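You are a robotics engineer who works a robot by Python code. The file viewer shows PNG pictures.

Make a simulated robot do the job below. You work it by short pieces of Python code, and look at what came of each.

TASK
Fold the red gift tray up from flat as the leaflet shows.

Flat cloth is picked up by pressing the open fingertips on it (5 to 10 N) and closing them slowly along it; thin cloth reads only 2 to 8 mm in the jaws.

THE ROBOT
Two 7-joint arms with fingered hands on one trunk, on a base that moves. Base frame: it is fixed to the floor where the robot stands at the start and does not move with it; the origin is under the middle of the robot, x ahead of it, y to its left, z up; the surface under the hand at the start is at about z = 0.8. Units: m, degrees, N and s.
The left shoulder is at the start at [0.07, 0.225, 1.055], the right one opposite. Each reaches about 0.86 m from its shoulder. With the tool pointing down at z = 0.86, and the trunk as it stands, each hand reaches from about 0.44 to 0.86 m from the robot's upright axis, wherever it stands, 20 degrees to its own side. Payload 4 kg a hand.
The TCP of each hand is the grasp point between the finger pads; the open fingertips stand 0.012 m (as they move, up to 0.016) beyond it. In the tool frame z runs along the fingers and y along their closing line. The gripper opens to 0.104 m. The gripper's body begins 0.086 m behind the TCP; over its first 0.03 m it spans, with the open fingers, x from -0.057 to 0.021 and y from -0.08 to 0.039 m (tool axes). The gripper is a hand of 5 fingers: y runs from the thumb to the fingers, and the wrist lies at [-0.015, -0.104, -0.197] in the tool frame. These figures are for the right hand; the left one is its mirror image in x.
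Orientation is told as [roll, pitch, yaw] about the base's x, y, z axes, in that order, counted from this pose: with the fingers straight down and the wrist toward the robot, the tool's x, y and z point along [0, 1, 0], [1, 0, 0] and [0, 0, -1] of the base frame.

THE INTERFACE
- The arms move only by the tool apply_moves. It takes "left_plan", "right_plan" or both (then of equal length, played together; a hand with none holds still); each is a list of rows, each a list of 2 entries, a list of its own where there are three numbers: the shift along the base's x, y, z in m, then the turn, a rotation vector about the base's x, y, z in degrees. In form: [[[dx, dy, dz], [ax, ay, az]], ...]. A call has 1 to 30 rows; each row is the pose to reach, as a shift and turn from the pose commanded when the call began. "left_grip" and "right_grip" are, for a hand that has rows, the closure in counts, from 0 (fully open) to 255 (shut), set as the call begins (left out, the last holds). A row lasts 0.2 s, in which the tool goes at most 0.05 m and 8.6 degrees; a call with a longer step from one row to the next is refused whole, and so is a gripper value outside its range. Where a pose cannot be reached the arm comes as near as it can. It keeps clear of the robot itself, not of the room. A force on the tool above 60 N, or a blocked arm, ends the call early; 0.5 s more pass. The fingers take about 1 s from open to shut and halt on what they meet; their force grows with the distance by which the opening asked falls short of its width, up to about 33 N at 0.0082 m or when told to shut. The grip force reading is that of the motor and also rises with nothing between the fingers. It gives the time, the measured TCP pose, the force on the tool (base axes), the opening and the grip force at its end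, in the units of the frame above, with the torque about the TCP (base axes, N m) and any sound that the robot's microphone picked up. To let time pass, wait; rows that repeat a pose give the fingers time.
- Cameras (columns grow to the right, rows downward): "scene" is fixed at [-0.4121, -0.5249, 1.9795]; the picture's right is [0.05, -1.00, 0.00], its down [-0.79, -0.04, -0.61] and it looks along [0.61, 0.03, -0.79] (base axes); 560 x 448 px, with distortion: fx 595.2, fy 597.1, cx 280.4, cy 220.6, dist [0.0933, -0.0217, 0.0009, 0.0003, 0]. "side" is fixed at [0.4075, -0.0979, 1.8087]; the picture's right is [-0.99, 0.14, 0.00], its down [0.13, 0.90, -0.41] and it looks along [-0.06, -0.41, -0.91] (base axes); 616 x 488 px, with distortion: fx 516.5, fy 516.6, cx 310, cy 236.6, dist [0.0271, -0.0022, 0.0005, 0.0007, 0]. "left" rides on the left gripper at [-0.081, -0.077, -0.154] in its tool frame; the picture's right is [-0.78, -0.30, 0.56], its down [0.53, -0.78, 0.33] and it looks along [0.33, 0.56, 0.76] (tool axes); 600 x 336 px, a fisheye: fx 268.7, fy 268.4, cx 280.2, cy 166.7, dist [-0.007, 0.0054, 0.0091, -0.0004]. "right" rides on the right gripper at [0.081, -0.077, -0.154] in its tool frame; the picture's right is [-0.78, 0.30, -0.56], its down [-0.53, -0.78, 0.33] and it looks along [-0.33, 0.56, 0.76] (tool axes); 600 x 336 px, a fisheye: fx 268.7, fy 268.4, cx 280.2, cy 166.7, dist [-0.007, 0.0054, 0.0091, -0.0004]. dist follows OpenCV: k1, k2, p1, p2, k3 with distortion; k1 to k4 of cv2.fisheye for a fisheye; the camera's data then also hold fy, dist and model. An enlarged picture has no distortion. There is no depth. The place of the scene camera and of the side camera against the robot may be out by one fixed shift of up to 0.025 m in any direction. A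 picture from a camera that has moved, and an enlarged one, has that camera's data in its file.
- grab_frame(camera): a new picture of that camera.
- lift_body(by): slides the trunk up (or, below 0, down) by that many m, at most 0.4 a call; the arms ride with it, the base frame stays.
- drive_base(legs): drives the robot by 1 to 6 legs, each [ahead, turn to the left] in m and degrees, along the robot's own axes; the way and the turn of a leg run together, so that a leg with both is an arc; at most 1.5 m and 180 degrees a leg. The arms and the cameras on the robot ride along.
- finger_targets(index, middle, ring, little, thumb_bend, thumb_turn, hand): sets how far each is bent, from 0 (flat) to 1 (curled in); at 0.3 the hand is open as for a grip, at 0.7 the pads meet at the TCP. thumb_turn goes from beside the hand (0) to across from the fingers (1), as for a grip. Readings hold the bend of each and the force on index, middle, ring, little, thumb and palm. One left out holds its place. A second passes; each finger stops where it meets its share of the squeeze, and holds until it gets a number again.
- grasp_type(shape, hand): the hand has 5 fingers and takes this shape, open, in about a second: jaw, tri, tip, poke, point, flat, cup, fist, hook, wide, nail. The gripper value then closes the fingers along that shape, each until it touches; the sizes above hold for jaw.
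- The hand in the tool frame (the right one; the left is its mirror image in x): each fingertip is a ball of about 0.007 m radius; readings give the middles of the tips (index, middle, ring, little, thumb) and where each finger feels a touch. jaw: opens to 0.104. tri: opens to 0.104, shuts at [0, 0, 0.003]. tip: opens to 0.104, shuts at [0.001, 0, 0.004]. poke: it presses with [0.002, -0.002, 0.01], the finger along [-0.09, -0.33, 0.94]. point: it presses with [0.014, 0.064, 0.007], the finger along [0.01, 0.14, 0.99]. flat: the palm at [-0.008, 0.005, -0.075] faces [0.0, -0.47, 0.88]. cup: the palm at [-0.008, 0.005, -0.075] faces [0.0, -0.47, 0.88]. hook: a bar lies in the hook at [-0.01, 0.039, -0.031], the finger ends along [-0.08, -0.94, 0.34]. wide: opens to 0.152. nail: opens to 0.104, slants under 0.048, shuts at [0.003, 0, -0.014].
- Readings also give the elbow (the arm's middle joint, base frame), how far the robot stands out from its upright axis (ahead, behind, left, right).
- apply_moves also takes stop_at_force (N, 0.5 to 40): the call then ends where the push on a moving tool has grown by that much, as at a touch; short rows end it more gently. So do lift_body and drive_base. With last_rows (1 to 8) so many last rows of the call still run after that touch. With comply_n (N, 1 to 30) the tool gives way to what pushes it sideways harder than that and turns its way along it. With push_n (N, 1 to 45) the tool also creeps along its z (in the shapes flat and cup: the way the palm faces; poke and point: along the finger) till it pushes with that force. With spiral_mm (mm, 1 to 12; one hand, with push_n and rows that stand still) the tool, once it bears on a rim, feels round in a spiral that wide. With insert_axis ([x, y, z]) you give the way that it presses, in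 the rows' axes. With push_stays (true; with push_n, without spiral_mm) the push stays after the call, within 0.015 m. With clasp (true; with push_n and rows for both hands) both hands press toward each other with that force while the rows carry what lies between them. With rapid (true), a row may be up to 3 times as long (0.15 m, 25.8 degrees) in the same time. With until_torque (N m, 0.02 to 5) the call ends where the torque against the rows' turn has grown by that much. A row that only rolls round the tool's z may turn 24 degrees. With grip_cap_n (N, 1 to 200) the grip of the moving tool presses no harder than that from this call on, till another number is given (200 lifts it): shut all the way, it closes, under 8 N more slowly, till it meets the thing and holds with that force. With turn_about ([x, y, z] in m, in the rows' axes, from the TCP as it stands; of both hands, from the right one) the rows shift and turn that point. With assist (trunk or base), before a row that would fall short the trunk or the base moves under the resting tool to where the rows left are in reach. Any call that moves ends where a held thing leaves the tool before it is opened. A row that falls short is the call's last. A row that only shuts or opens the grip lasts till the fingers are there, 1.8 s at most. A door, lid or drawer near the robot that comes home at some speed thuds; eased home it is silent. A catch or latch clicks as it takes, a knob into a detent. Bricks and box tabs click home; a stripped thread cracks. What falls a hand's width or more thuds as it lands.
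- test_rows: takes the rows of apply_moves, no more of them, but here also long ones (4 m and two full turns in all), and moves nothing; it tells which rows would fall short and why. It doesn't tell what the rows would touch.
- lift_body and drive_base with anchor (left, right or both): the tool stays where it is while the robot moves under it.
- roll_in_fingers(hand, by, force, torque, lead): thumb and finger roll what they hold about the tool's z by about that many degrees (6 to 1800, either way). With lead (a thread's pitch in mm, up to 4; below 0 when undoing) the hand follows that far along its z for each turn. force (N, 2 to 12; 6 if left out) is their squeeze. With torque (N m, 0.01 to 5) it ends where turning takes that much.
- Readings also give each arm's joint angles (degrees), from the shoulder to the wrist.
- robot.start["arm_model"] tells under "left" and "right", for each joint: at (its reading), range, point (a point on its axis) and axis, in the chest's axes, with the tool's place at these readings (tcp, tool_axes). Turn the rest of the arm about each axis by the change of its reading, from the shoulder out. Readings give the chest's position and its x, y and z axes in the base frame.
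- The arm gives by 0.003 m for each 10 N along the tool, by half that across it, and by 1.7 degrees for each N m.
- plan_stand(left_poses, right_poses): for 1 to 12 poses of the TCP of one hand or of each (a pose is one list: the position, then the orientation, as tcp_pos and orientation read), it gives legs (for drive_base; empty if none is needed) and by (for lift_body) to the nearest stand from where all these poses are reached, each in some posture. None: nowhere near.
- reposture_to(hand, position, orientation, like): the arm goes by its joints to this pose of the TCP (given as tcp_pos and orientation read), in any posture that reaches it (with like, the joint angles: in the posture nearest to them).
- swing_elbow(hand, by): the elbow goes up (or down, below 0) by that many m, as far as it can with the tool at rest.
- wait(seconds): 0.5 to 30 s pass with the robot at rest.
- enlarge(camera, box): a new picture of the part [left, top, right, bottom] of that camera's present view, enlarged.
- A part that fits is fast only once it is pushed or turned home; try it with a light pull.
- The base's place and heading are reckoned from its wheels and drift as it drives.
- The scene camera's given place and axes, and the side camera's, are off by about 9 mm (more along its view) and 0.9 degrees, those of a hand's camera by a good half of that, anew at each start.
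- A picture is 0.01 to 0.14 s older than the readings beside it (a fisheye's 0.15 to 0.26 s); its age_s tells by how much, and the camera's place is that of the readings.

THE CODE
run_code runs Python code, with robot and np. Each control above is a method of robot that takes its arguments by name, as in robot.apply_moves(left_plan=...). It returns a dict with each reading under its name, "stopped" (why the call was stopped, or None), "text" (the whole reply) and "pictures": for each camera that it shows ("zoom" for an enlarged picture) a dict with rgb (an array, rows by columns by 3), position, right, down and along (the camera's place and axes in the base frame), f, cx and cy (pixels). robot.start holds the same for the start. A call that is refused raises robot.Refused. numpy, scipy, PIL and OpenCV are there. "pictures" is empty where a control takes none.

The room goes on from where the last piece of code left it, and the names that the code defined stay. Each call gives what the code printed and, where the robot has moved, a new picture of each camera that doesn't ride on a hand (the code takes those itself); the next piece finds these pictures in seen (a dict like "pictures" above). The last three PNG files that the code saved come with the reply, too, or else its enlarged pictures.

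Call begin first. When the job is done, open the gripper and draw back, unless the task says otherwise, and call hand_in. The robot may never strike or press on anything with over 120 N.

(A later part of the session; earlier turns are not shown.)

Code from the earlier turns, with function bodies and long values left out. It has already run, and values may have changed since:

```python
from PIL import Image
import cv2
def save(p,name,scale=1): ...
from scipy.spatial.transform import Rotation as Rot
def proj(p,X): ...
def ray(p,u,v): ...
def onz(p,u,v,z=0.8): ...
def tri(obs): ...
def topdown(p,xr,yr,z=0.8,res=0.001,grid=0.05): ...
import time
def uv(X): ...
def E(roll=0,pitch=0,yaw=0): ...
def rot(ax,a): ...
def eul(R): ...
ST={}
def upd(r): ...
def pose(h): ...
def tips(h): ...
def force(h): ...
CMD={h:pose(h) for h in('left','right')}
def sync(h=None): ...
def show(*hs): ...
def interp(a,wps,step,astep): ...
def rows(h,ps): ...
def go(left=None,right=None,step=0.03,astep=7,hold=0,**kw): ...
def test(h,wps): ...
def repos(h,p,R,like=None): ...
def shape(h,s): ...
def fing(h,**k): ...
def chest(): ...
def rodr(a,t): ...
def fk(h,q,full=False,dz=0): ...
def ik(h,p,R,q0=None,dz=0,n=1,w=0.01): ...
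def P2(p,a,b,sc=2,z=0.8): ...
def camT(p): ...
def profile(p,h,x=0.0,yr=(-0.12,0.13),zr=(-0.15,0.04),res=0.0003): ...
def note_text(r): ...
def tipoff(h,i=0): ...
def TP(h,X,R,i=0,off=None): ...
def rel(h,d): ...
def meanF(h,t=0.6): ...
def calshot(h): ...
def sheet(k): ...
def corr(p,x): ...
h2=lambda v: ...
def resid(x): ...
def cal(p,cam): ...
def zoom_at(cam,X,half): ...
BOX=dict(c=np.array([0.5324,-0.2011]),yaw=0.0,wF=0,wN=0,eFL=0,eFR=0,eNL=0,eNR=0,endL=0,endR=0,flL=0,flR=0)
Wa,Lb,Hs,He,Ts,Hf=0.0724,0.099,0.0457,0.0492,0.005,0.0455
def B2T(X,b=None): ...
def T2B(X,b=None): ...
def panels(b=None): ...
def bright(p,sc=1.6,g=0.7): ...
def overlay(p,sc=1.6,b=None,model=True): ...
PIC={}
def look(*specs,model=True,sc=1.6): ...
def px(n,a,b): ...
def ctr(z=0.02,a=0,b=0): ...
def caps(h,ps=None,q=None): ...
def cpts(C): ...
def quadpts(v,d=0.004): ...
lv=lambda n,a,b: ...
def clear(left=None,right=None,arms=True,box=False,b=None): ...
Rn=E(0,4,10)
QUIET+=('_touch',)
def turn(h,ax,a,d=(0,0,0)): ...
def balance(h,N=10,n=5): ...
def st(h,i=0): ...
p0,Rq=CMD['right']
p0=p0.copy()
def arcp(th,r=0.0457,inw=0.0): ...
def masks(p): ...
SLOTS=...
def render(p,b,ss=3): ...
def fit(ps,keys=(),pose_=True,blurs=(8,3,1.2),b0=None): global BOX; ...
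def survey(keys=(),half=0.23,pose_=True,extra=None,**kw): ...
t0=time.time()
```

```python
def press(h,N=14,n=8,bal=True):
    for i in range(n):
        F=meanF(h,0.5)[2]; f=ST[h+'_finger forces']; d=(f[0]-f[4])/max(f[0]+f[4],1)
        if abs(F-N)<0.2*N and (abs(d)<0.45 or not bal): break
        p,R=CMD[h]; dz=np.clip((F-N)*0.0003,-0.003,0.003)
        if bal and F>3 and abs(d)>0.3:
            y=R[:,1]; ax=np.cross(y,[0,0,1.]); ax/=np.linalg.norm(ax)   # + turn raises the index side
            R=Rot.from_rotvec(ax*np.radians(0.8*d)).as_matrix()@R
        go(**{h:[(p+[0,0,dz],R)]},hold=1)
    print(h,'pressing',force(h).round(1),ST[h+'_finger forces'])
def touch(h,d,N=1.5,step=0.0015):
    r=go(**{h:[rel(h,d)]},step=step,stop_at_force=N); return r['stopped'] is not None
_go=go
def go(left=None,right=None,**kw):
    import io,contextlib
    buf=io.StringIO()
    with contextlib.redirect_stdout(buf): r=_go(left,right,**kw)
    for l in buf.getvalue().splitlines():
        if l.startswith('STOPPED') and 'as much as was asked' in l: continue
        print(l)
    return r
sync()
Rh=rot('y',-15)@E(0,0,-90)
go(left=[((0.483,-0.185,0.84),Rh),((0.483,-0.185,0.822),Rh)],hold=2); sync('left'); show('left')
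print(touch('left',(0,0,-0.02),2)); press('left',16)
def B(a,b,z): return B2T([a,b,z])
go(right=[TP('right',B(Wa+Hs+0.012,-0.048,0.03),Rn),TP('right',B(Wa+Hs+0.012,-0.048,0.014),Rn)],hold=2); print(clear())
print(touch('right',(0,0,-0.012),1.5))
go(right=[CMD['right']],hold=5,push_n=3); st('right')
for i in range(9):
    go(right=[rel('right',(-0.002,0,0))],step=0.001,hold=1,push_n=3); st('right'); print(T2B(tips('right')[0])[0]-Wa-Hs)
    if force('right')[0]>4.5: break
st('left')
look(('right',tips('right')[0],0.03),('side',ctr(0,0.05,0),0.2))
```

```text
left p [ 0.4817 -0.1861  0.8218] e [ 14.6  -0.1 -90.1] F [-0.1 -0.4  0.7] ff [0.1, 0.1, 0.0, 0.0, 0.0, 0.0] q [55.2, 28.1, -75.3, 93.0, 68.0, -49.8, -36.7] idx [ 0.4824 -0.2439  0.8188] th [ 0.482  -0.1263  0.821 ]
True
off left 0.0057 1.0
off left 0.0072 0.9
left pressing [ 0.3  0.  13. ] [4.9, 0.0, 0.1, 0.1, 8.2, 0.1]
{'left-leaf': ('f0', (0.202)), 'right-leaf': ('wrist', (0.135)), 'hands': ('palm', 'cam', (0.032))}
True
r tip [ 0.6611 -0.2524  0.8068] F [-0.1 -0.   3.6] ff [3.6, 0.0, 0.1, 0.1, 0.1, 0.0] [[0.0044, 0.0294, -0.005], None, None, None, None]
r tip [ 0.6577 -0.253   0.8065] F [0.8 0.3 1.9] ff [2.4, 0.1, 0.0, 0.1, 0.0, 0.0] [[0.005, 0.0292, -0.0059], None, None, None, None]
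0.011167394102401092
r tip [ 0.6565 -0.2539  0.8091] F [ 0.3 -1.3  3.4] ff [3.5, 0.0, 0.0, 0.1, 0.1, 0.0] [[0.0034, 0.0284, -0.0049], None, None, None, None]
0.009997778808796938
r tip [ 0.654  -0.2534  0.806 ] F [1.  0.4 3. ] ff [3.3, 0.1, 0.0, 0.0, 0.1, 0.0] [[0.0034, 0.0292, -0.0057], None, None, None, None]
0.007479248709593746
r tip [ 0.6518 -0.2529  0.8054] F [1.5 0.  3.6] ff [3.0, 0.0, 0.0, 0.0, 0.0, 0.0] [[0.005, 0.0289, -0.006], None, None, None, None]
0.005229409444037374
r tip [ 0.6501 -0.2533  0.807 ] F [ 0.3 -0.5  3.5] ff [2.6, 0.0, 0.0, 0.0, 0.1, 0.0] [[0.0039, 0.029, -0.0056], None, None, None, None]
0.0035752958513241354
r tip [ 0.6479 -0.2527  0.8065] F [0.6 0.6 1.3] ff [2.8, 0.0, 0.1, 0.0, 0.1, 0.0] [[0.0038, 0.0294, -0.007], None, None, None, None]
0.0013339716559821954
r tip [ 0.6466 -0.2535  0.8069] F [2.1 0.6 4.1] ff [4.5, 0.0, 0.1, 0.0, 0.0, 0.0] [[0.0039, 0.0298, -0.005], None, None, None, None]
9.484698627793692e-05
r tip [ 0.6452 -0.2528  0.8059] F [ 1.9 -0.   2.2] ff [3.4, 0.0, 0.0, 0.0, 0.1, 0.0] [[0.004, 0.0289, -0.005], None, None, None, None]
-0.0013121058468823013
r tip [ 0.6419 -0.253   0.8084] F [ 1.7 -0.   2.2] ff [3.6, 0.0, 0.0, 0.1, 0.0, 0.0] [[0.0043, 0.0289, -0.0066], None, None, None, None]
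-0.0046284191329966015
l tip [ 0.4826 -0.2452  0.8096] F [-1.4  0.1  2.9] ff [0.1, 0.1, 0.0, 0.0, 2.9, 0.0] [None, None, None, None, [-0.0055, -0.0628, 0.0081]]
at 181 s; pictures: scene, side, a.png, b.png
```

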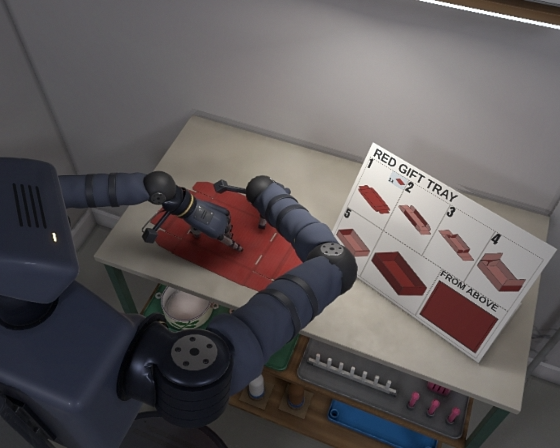

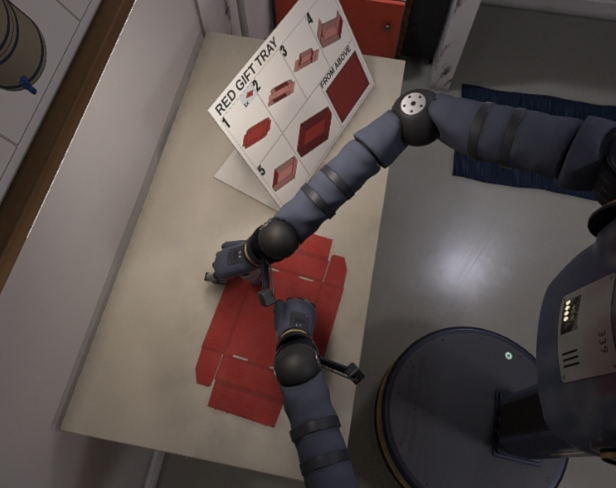

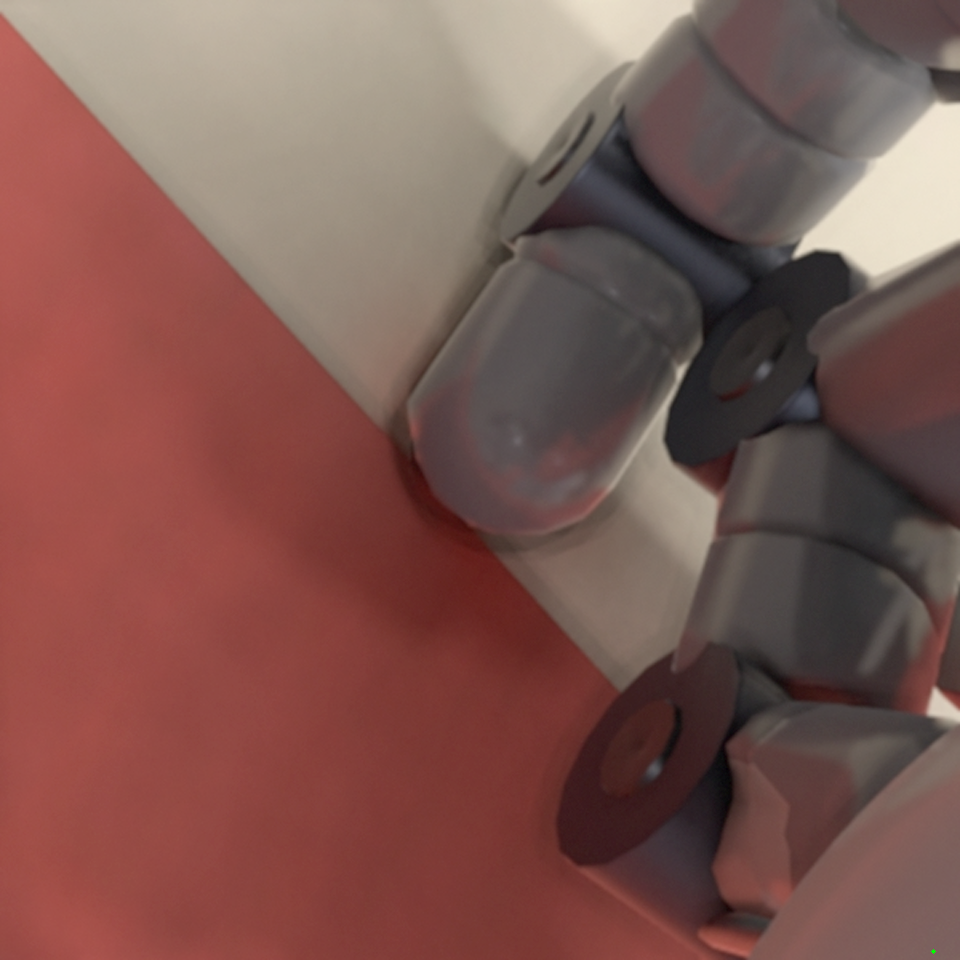

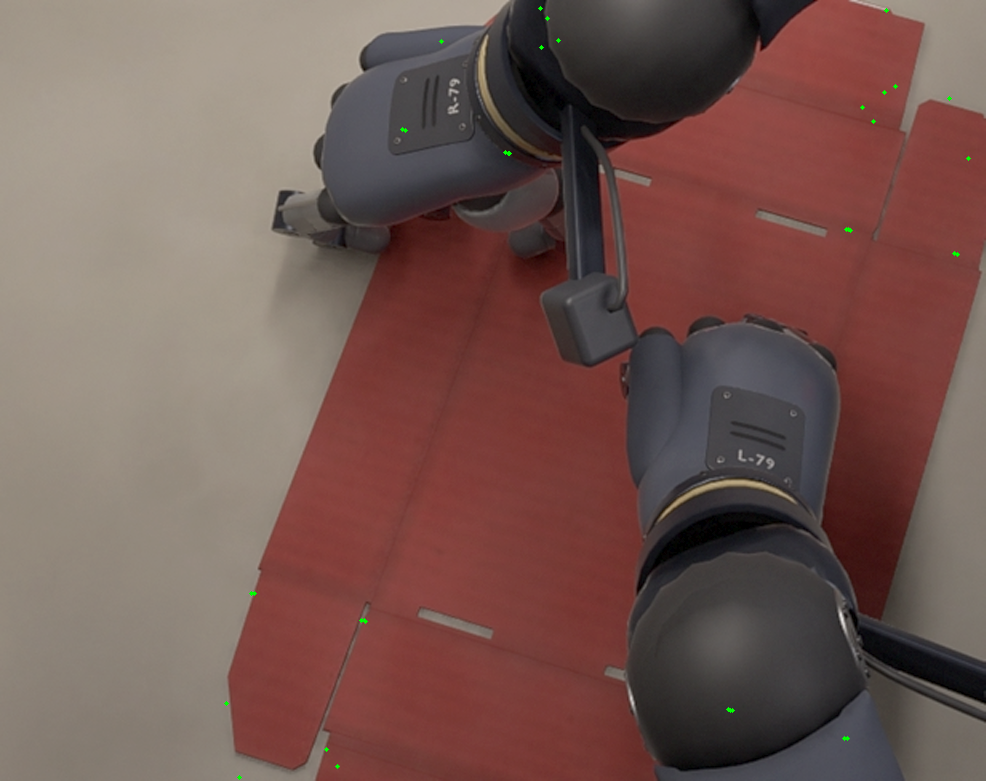

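```python
def hold(h,N=16,n=6):
    sync(h); go(**{h:[CMD[h]]},hold=6,push_n=N,push_stays=True)
    for i in range(n):
        f=ST[h+'_finger forces']; a=sum(f[:4]); d=(a-f[4])/max(a+f[4],1)
        if abs(d)<0.35: break
        p,R=CMD[h]; y=R[:,1]; ax=np.cross(y,[0,0,1.]); ax/=np.linalg.norm(ax)
        R=Rot.from_rotvec(ax*np.radians(1.0*d)).as_matrix()@R
        go(**{h:[(p,R)]},hold=5,push_n=N,push_stays=True)
    print(h,'holding',force(h).round(1),ST[h+'_finger forces'],ST.get(h+'_still pressing with'))
hold('left',16)
fit([zoom_at('side',ctr(),0.25),zoom_at('scene',ctr(),0.22)])
for i in range(5):
    go(right=[rel('right',(-0.0012,0,0))],step=0.0006,hold=1,push_n=3); st('right'); print(T2B(tips('right')[0])[0]-Wa-Hs, force('left').round(1),ST['left_finger forces'])
    if force('right')[0]>5: break
look(('right',tips('right')[0],0.03),('side',ctr(0,0.05,0),0.2))
```

```text
left holding [-2.8 -0.8 15.1] [7.3, 0.0, 0.0, 0.1, 7.8, 0.0] 16
fit {'c': [0.5242, -0.2037], 'yaw': -5.2, 'wF': 0.0, 'wN': 0.0, 'eFL': 0.0, 'eFR': 0.0, 'eNL': 0.0, 'eNR': 0.0, 'endL': 0.0, 'endR': 0.0, 'flL': 0.0, 'flR': 0.0} res 187.7
r tip [ 0.6419 -0.2536  0.8073] F [ 4.6 -0.8  2.8] ff [6.3, 0.1, 0.1, 0.1, 0.1, 0.0] [[0.004, 0.0301, -0.0055], None, None, None, None]
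0.0035989355169674317 [-1.6 -1.  15.1] [8.0, 0.0, 0.0, 0.0, 6.9, 0.0]
r tip [ 0.6415 -0.2543  0.8076] F [ 4.1 -0.8  3.8] ff [7.5, 0.1, 0.1, 0.0, 0.1, 0.1] [[0.0039, 0.0302, -0.0049], None, None, None, None]
0.0033126649463510946 [-2.8 -1.7 15.7] [8.0, 0.1, 0.0, 0.1, 7.5, 0.0]
r tip [ 0.6404 -0.2541  0.8082] F [ 8.2 -0.4  3. ] ff [9.5, 0.1, 0.0, 0.0, 0.1, 0.0] [[0.0041, 0.03, -0.0046], None, None, None, None]
0.0022213540486000286 [-2.4 -0.2 15.2] [8.1, 0.0, 0.0, 0.1, 7.4, 0.0]
at 197 s; pictures: scene, side, a.png, b.png
```

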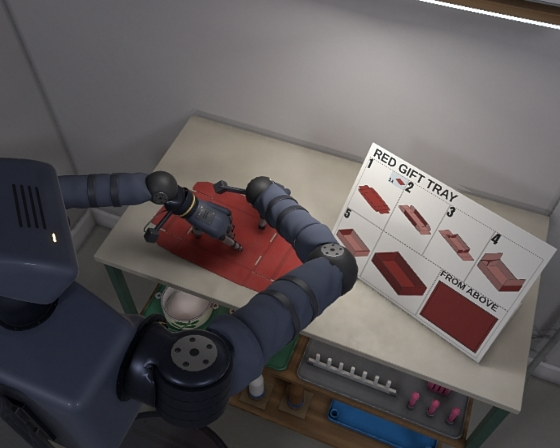

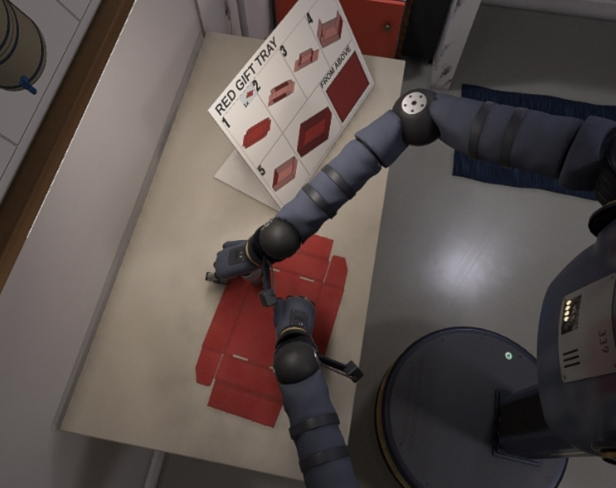

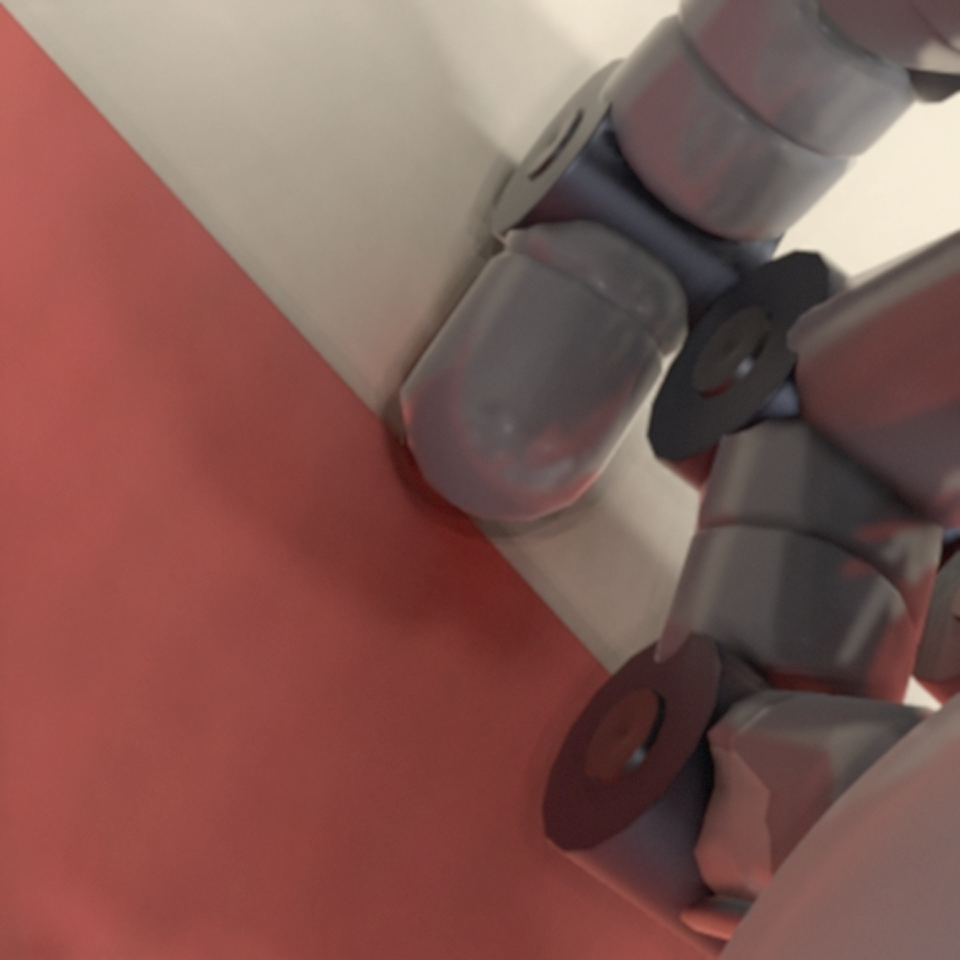

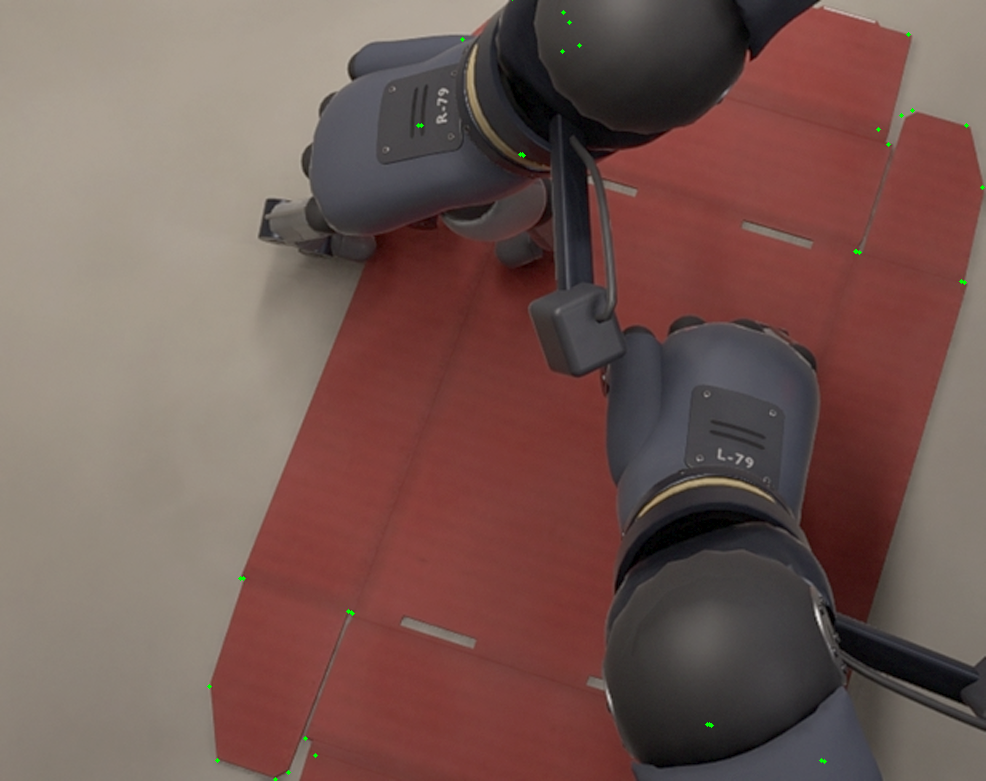

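```python
p0,Rq=CMD['right']; p0=p0.copy(); RB=rot('z',BOX['yaw'])
def arcp(th,r=0.0457,inw=0.0): 
    t=np.radians(th); return p0+RB@np.array([(r-inw)*np.cos(t)-r,0,(r-inw)*np.sin(t)])
for th in (3,6,10,15,20):
    go(right=[(arcp(th),Rq)],step=0.001,hold=2); st('right')
    if max(ST['right_finger forces'])<0.3: break
st('left')
look(('right',tips('right')[0],0.04),('side',ctr(0,0.05,0),0.2),('scene',ctr(0,0.05,0),0.2))
```

```text
r tip [ 0.6401 -0.2534  0.809 ] F [ 6.5 -1.5  0.6] ff [7.6, 0.0, 0.0, 0.1, 0.1, 0.0] [[0.0039, 0.0289, -0.0048], None, None, None, None]
r tip [ 0.6417 -0.2545  0.8105] F [ 9.1 -1.   0.1] ff [8.5, 0.0, 0.0, 0.0, 0.0, 0.0] [[0.0044, 0.0289, -0.0058], None, None, None, None]
r tip [ 0.6392 -0.2536  0.8146] F [ 8.9 -0.6 -1.1] ff [8.0, 0.0, 0.0, 0.0, 0.1, 0.1] [[0.0045, 0.0289, -0.0066], None, None, None, None]
r tip [ 0.6381 -0.2544  0.8168] F [ 7.8 -2.5 -0.2] ff [7.6, 0.0, 0.1, 0.1, 0.0, 0.0] [[0.0038, 0.0285, -0.0066], None, None, None, None]
r tip [ 0.6374 -0.255   0.821 ] F [ 7.8 -0.6 -1. ] ff [7.3, 0.0, 0.0, 0.1, 0.0, 0.0] [[0.0039, 0.0291, -0.0053], None, None, None, None]
l tip [ 0.4848 -0.2429  0.8082] F [-3.5 -0.1 16.5] ff [9.8, 0.0, 0.1, 0.1, 6.7, 0.0] [[-0.0027, 0.0588, 0.0094], None, None, None, [-0.0062, -0.0657, 0.0077]]
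at 211 s; pictures: scene, side, a.png, b.png, c.png
```

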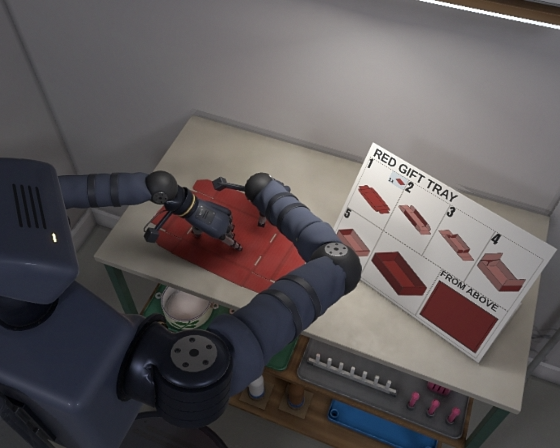

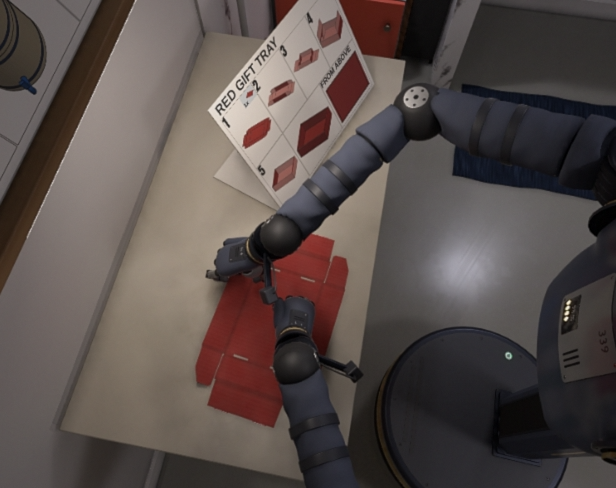

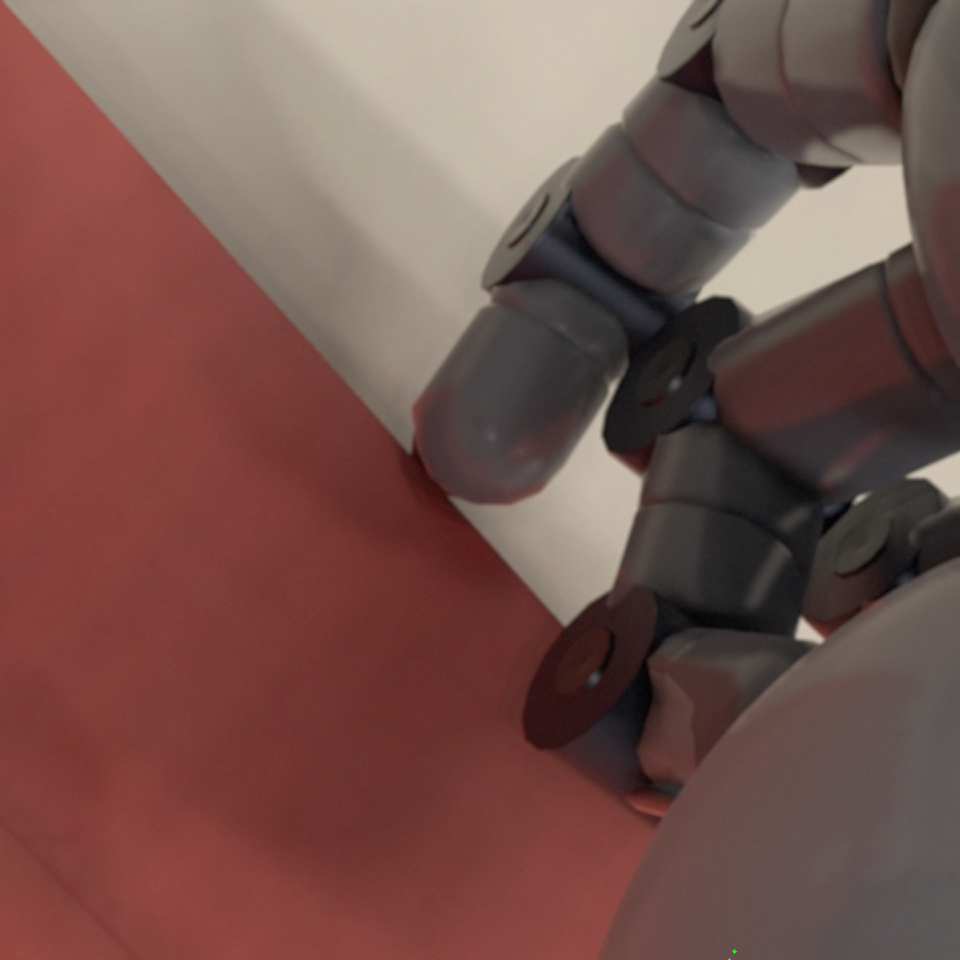

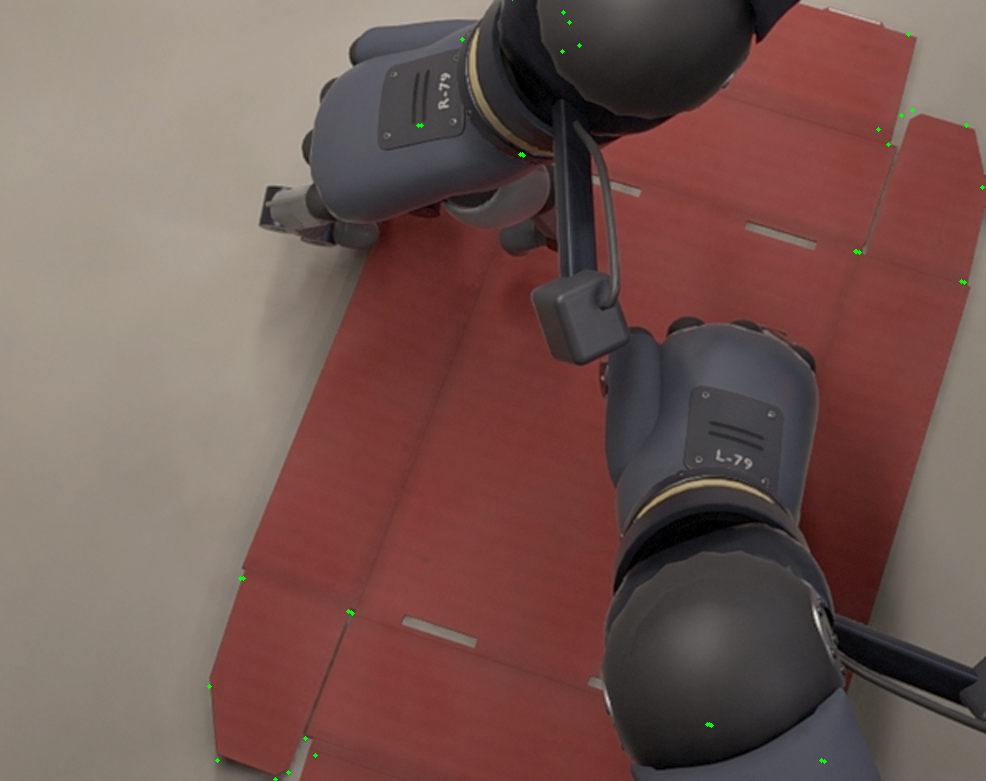

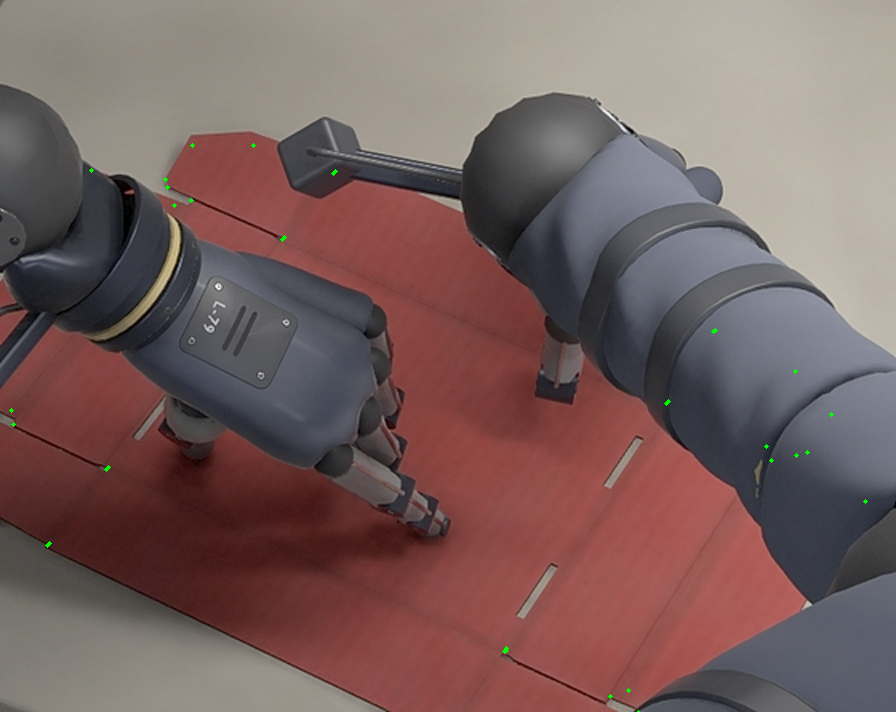

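```python
def rt(h,th,d):
    F=force(h); t=np.radians(th); d=np.array(d,float); r_=d*np.cos(t)+np.array([0,0,1])*np.sin(t); tt=-d*np.sin(t)+np.array([0,0,1])*np.cos(t)
    return 'th %d rad %.1f tan %.1f'%(th,F@r_,F@tt)
for th in (27,34,41,48,55,62):
    go(right=[(arcp(th),Rq)],step=0.0015,hold=2); print(rt('right',th,RB[:,0]),end=' '); st('right')
    if max(ST['right_finger forces'])<0.3 or np.linalg.norm(force('right'))>12: break
st('left')
survey(['wF'],extra=('right',tips('right')[0],0.06),b0={**BOX,'wF':40})
```

```text
th 27 rad 6.5 tan -3.1 r tip [ 0.6353 -0.2551  0.8268] F [ 7.1 -1.5  0.2] ff [6.5, 0.0, 0.1, 0.0, 0.0, 0.0] [[0.004, 0.0296, -0.0052], None, None, None, None]
th 34 rad 7.3 tan -2.3 r tip [ 0.6329 -0.2547  0.832 ] F [ 7.2 -0.9  2.2] ff [7.4, 0.1, 0.1, 0.0, 0.0, 0.1] [[0.0045, 0.0293, -0.0049], None, None, None, None]
th 41 rad 6.7 tan -3.2 r tip [ 0.629  -0.2534  0.8399] F [ 7.1 -1.   2. ] ff [7.3, 0.0, 0.0, 0.1, 0.1, 0.0] [[0.0036, 0.028, -0.0066], None, None, None, None]
th 48 rad 6.8 tan -3.5 r tip [ 0.626  -0.2527  0.8412] F [ 7.1 -1.1  2.7] ff [6.7, 0.0, 0.1, 0.0, 0.0, 0.0] [[0.0033, 0.0291, -0.005], None, None, None, None]
th 55 rad 7.2 tan -2.3 r tip [ 0.6204 -0.2526  0.8472] F [ 5.9 -1.7  4.6] ff [7.2, 0.0, 0.0, 0.0, 0.0, 0.1] [[0.0039, 0.0292, -0.0046], None, None, None, None]
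th 62 rad 6.7 tan -1.8 r tip [ 0.6169 -0.2525  0.8501] F [ 4.5 -2.2  5.1] ff [6.6, 0.1, 0.0, 0.0, 0.1, 0.1] [[0.004, 0.0291, -0.0049], None, None, None, None]
l tip [ 0.4848 -0.2436  0.808 ] F [-1.3 -0.4 16.3] ff [8.9, 0.1, 0.1, 0.0, 6.8, 0.0] [[-0.0043, 0.0582, 0.0085], None, None, None, [-0.0062, -0.0648, 0.0086]]
fit {'c': [0.5224, -0.2035], 'yaw': -5.8, 'wF': 61.2, 'wN': 0.0, 'eFL': 0.0, 'eFR': 0.0, 'eNL': 0.0, 'eNR': 0.0, 'endL': 0.0, 'endR': 0.0, 'flL': 0.0, 'flR': 0.0} res 152.7
at 229 s; pictures: scene, side, a.png, b.png, c.png
```

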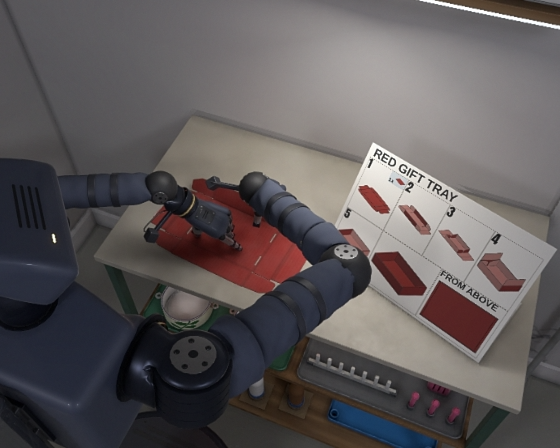

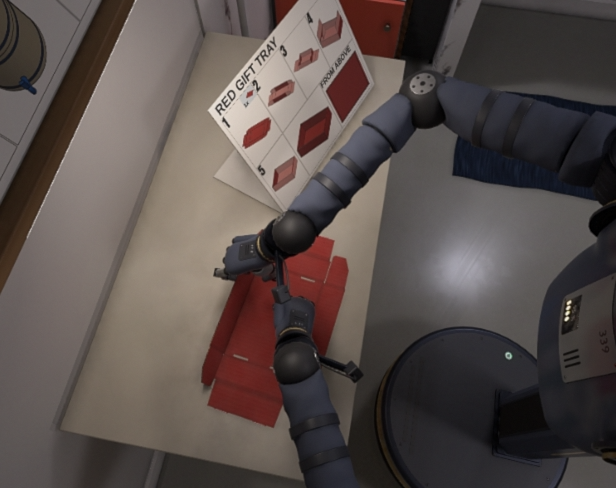

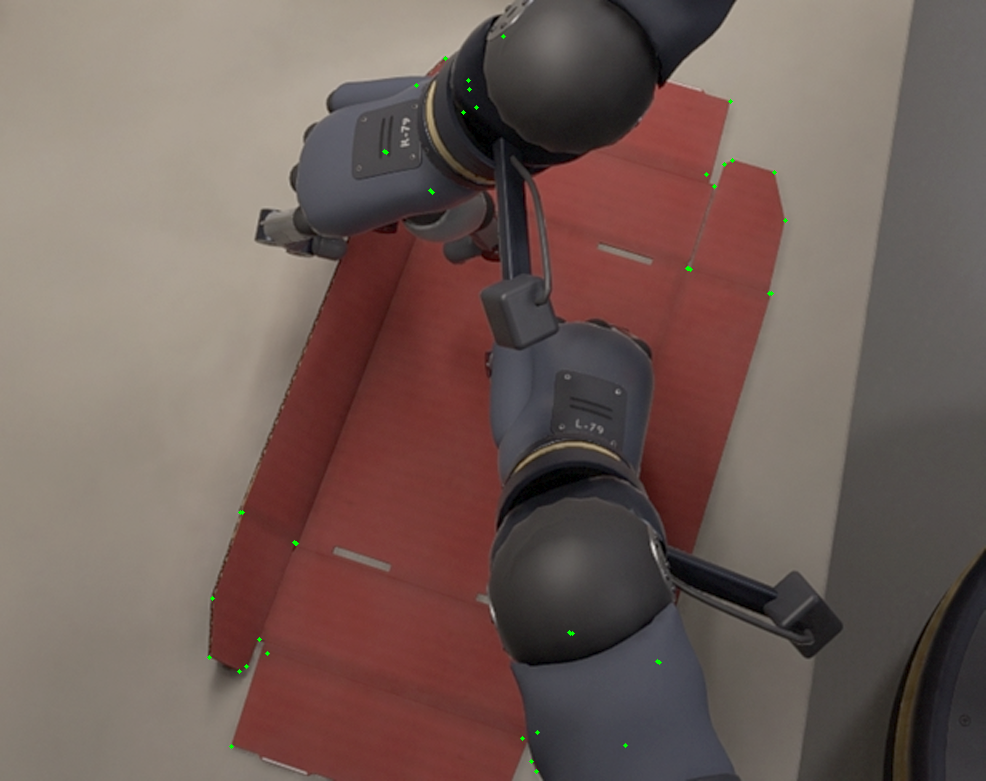

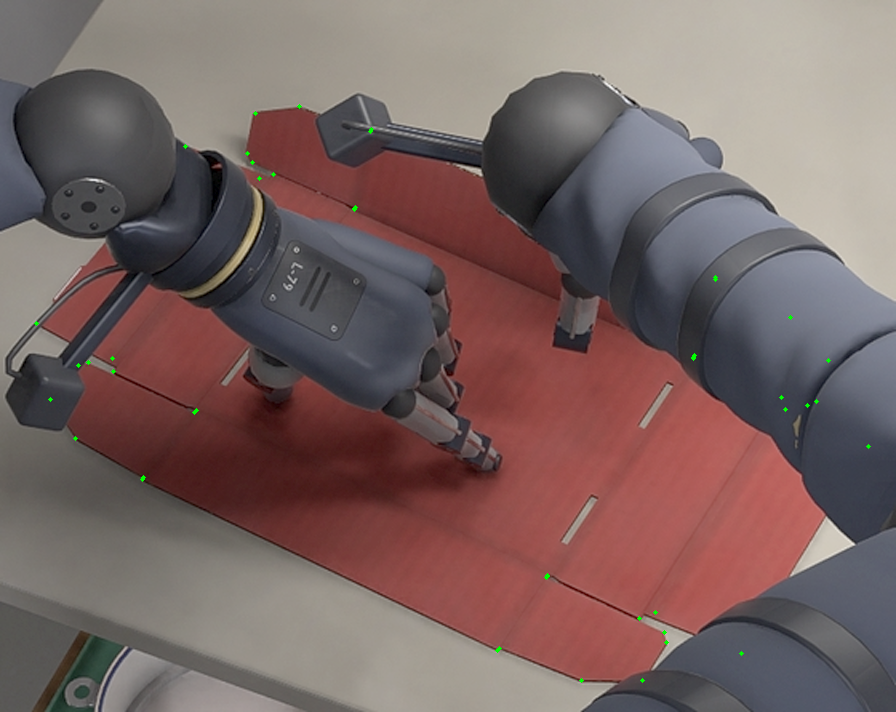

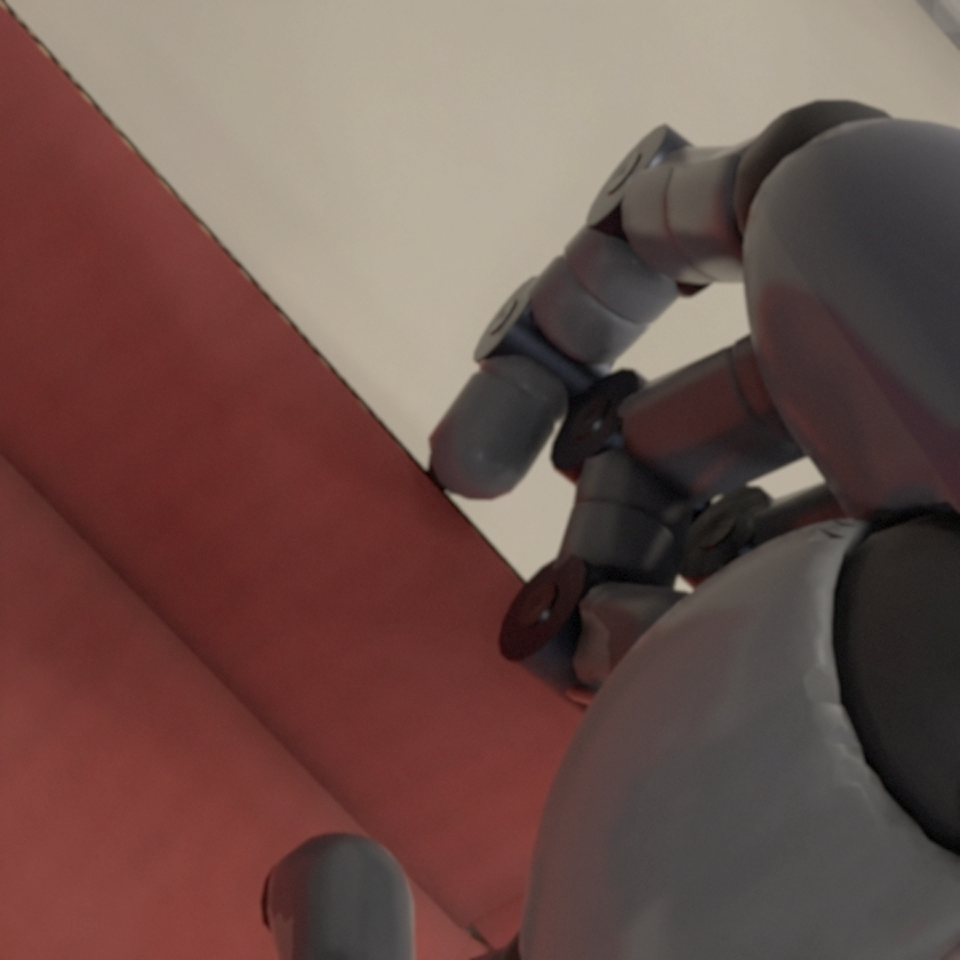

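```python
for th in (70,80,90,105,120): print(th,clear(None,(arcp(th),Rq)))
for th in (70,78,86):
    go(right=[(arcp(th),Rq)],step=0.0015,hold=2); print(rt('right',th,RB[:,0]),end=' '); st('right')
    if max(ST['right_finger forces'])<0.3 or np.linalg.norm(force('right'))>12: break
survey(['wF'],extra=('right',tips('right')[0],0.06),b0={**BOX,'wF':80})
```

```text
70 {'left-leaf': ('f0', (0.197)), 'right-leaf': ('palm', (0.142)), 'hands': ('wrist', 'cam', (0.022))}
80 {'left-leaf': ('f0', (0.197)), 'right-leaf': ('palm', (0.143)), 'hands': ('wrist', 'cam', (0.02))}
90 {'left-leaf': ('f0', (0.197)), 'right-leaf': ('palm', (0.144)), 'hands': ('palm', 'thumb', (0.017))}
105 {'left-leaf': ('f0', (0.197)), 'right-leaf': ('palm', (0.145)), 'hands': ('palm', 'thumb', (0.012))}
120 {'left-leaf': ('f0', (0.197)), 'right-leaf': ('palm', (0.146)), 'hands': ('palm', 'thumb', (0.008))}
th 70 rad 5.9 tan -2.6 r tip [ 0.6096 -0.251   0.8513] F [ 4.3 -2.2  4.7] ff [6.3, 0.0, 0.0, 0.1, 0.0, 0.0] [[0.0042, 0.0292, -0.005], None, None, None, None]
th 78 rad 6.9 tan -2.0 r tip [ 0.6027 -0.2506  0.8546] F [ 3.3 -1.1  6.3] ff [6.2, 0.1, 0.0, 0.0, 0.0, 0.1] [[0.004, 0.0289, -0.0048], None, None, None, None]
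th 86 rad 0.7 tan -0.8 r tip [ 0.5946 -0.2489  0.8516] F [0.9 0.5 0.6] ff [0.0, 0.0, 0.0, 0.0, 0.1, 0.0] 
fit {'c': [0.5224, -0.2036], 'yaw': -5.8, 'wF': 55.1, 'wN': 0.0, 'eFL': 0.0, 'eFR': 0.0, 'eNL': 0.0, 'eNR': 0.0, 'endL': 0.0, 'endR': 0.0, 'flL': 0.0, 'flR': 0.0} res 127.1
at 240 s; pictures: scene, side, a.png, b.png, c.png
```

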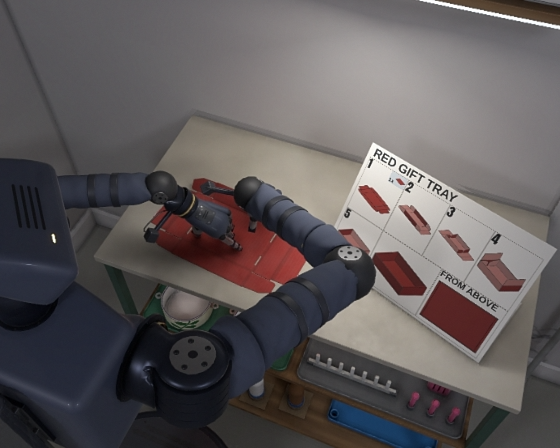

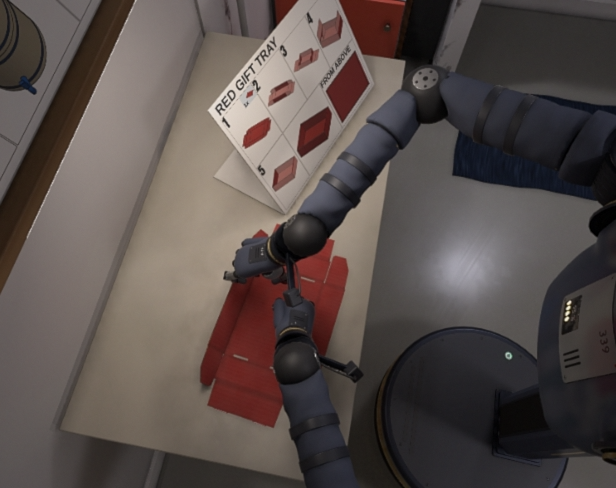

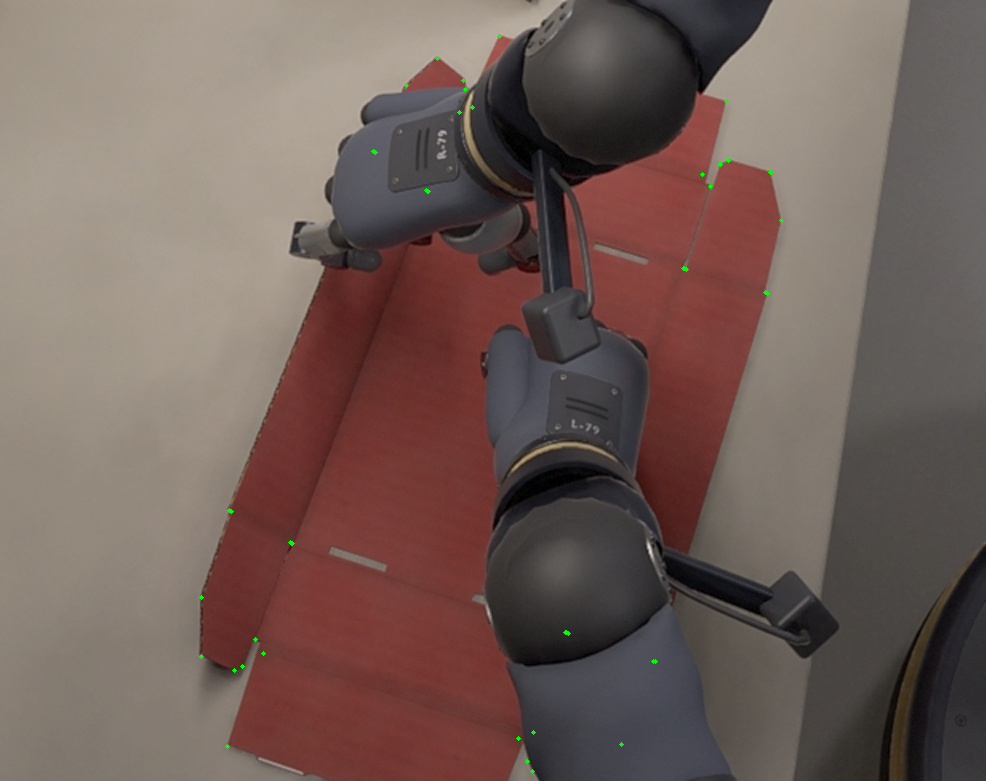

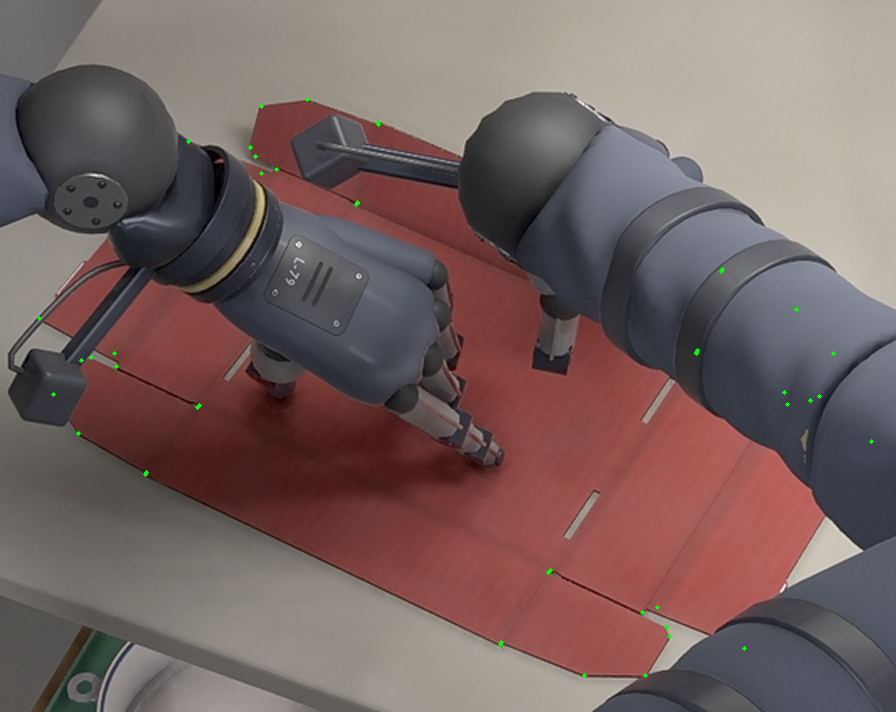

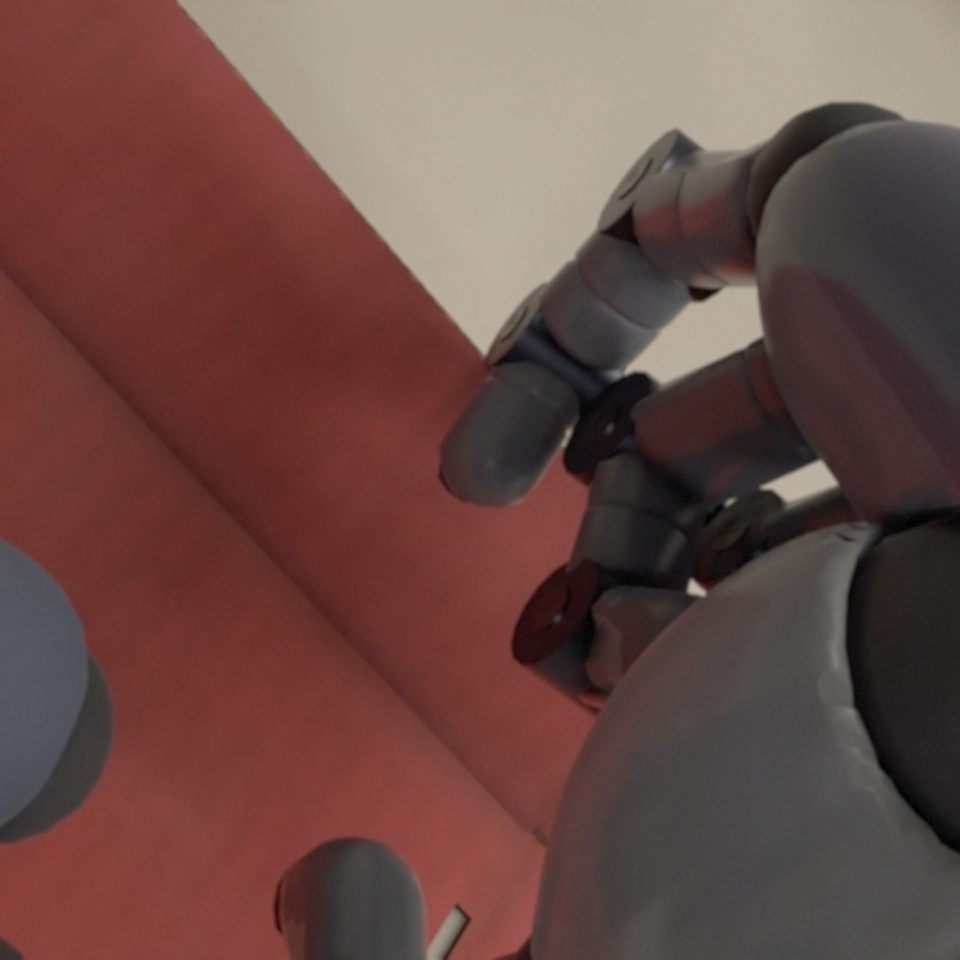

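```python
go(right=[rel('right',(0.0,0,0.03)),rel('right',(0.05,-0.01,0.045))],step=0.01); sync('right')
shape('right','poke'); upd(robot.wait(seconds=1.5)); print(ST['right_fingertips'])
def wallpt(s,th,b,r=0.038,off=0.0078):
    t=np.radians(th); return B(s*(Wa+r*np.cos(t)+off*np.sin(t)),b,0.001+r*np.sin(t)-off*np.cos(t))
Rp=E(0,5,5)
for th in (50,70,90,105,118): print(th,clear(None,TP('right',wallpt(1,th,-0.06),Rp),box=True,b={**BOX,'wF':max(th,55)}))
st('left')
```

```text
[[0.0019, 0.0009, 0.0038], [-0.0091, -0.0039, -0.0463], [-0.0239, -0.0067, -0.0552], [-0.0372, -0.008, -0.062], [0.0059, -0.0034, -0.041]]
50 {'left-leaf': ('f0', (0.198)), 'right-leaf': ('palm', (0.126)), 'r:f0-wF': 0.002, 'hands': ('wrist', 'cam', (0.049))}
70 {'left-leaf': ('f0', (0.198)), 'right-leaf': ('palm', (0.126)), 'r:f0-wF': -0.0, 'hands': ('wrist', 'cam', (0.047))}
90 {'left-leaf': ('f0', (0.198)), 'right-leaf': ('palm', (0.126)), 'r:f0-wF': -0.0, 'hands': ('palm', 'thumb', (0.041))}
105 {'left-leaf': ('f0', (0.198)), 'right-leaf': ('palm', (0.126)), 'r:f0-wF': -0.0, 'hands': ('palm', 'thumb', (0.035))}
118 {'left-leaf': ('f0', (0.198)), 'right-leaf': ('palm', (0.126)), 'r:f0-wF': -0.0, 'hands': ('palm', 'thumb', (0.031))}
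l tip [ 0.4849 -0.2426  0.8085] F [-0.6 -0.6 15.7] ff [9.2, 0.1, 0.0, 0.0, 6.4, 0.0] [[-0.0037, 0.0583, 0.0092], None, None, None, [-0.0065, -0.0634, 0.0079]]
at 249 s; pictures: scene, side
```

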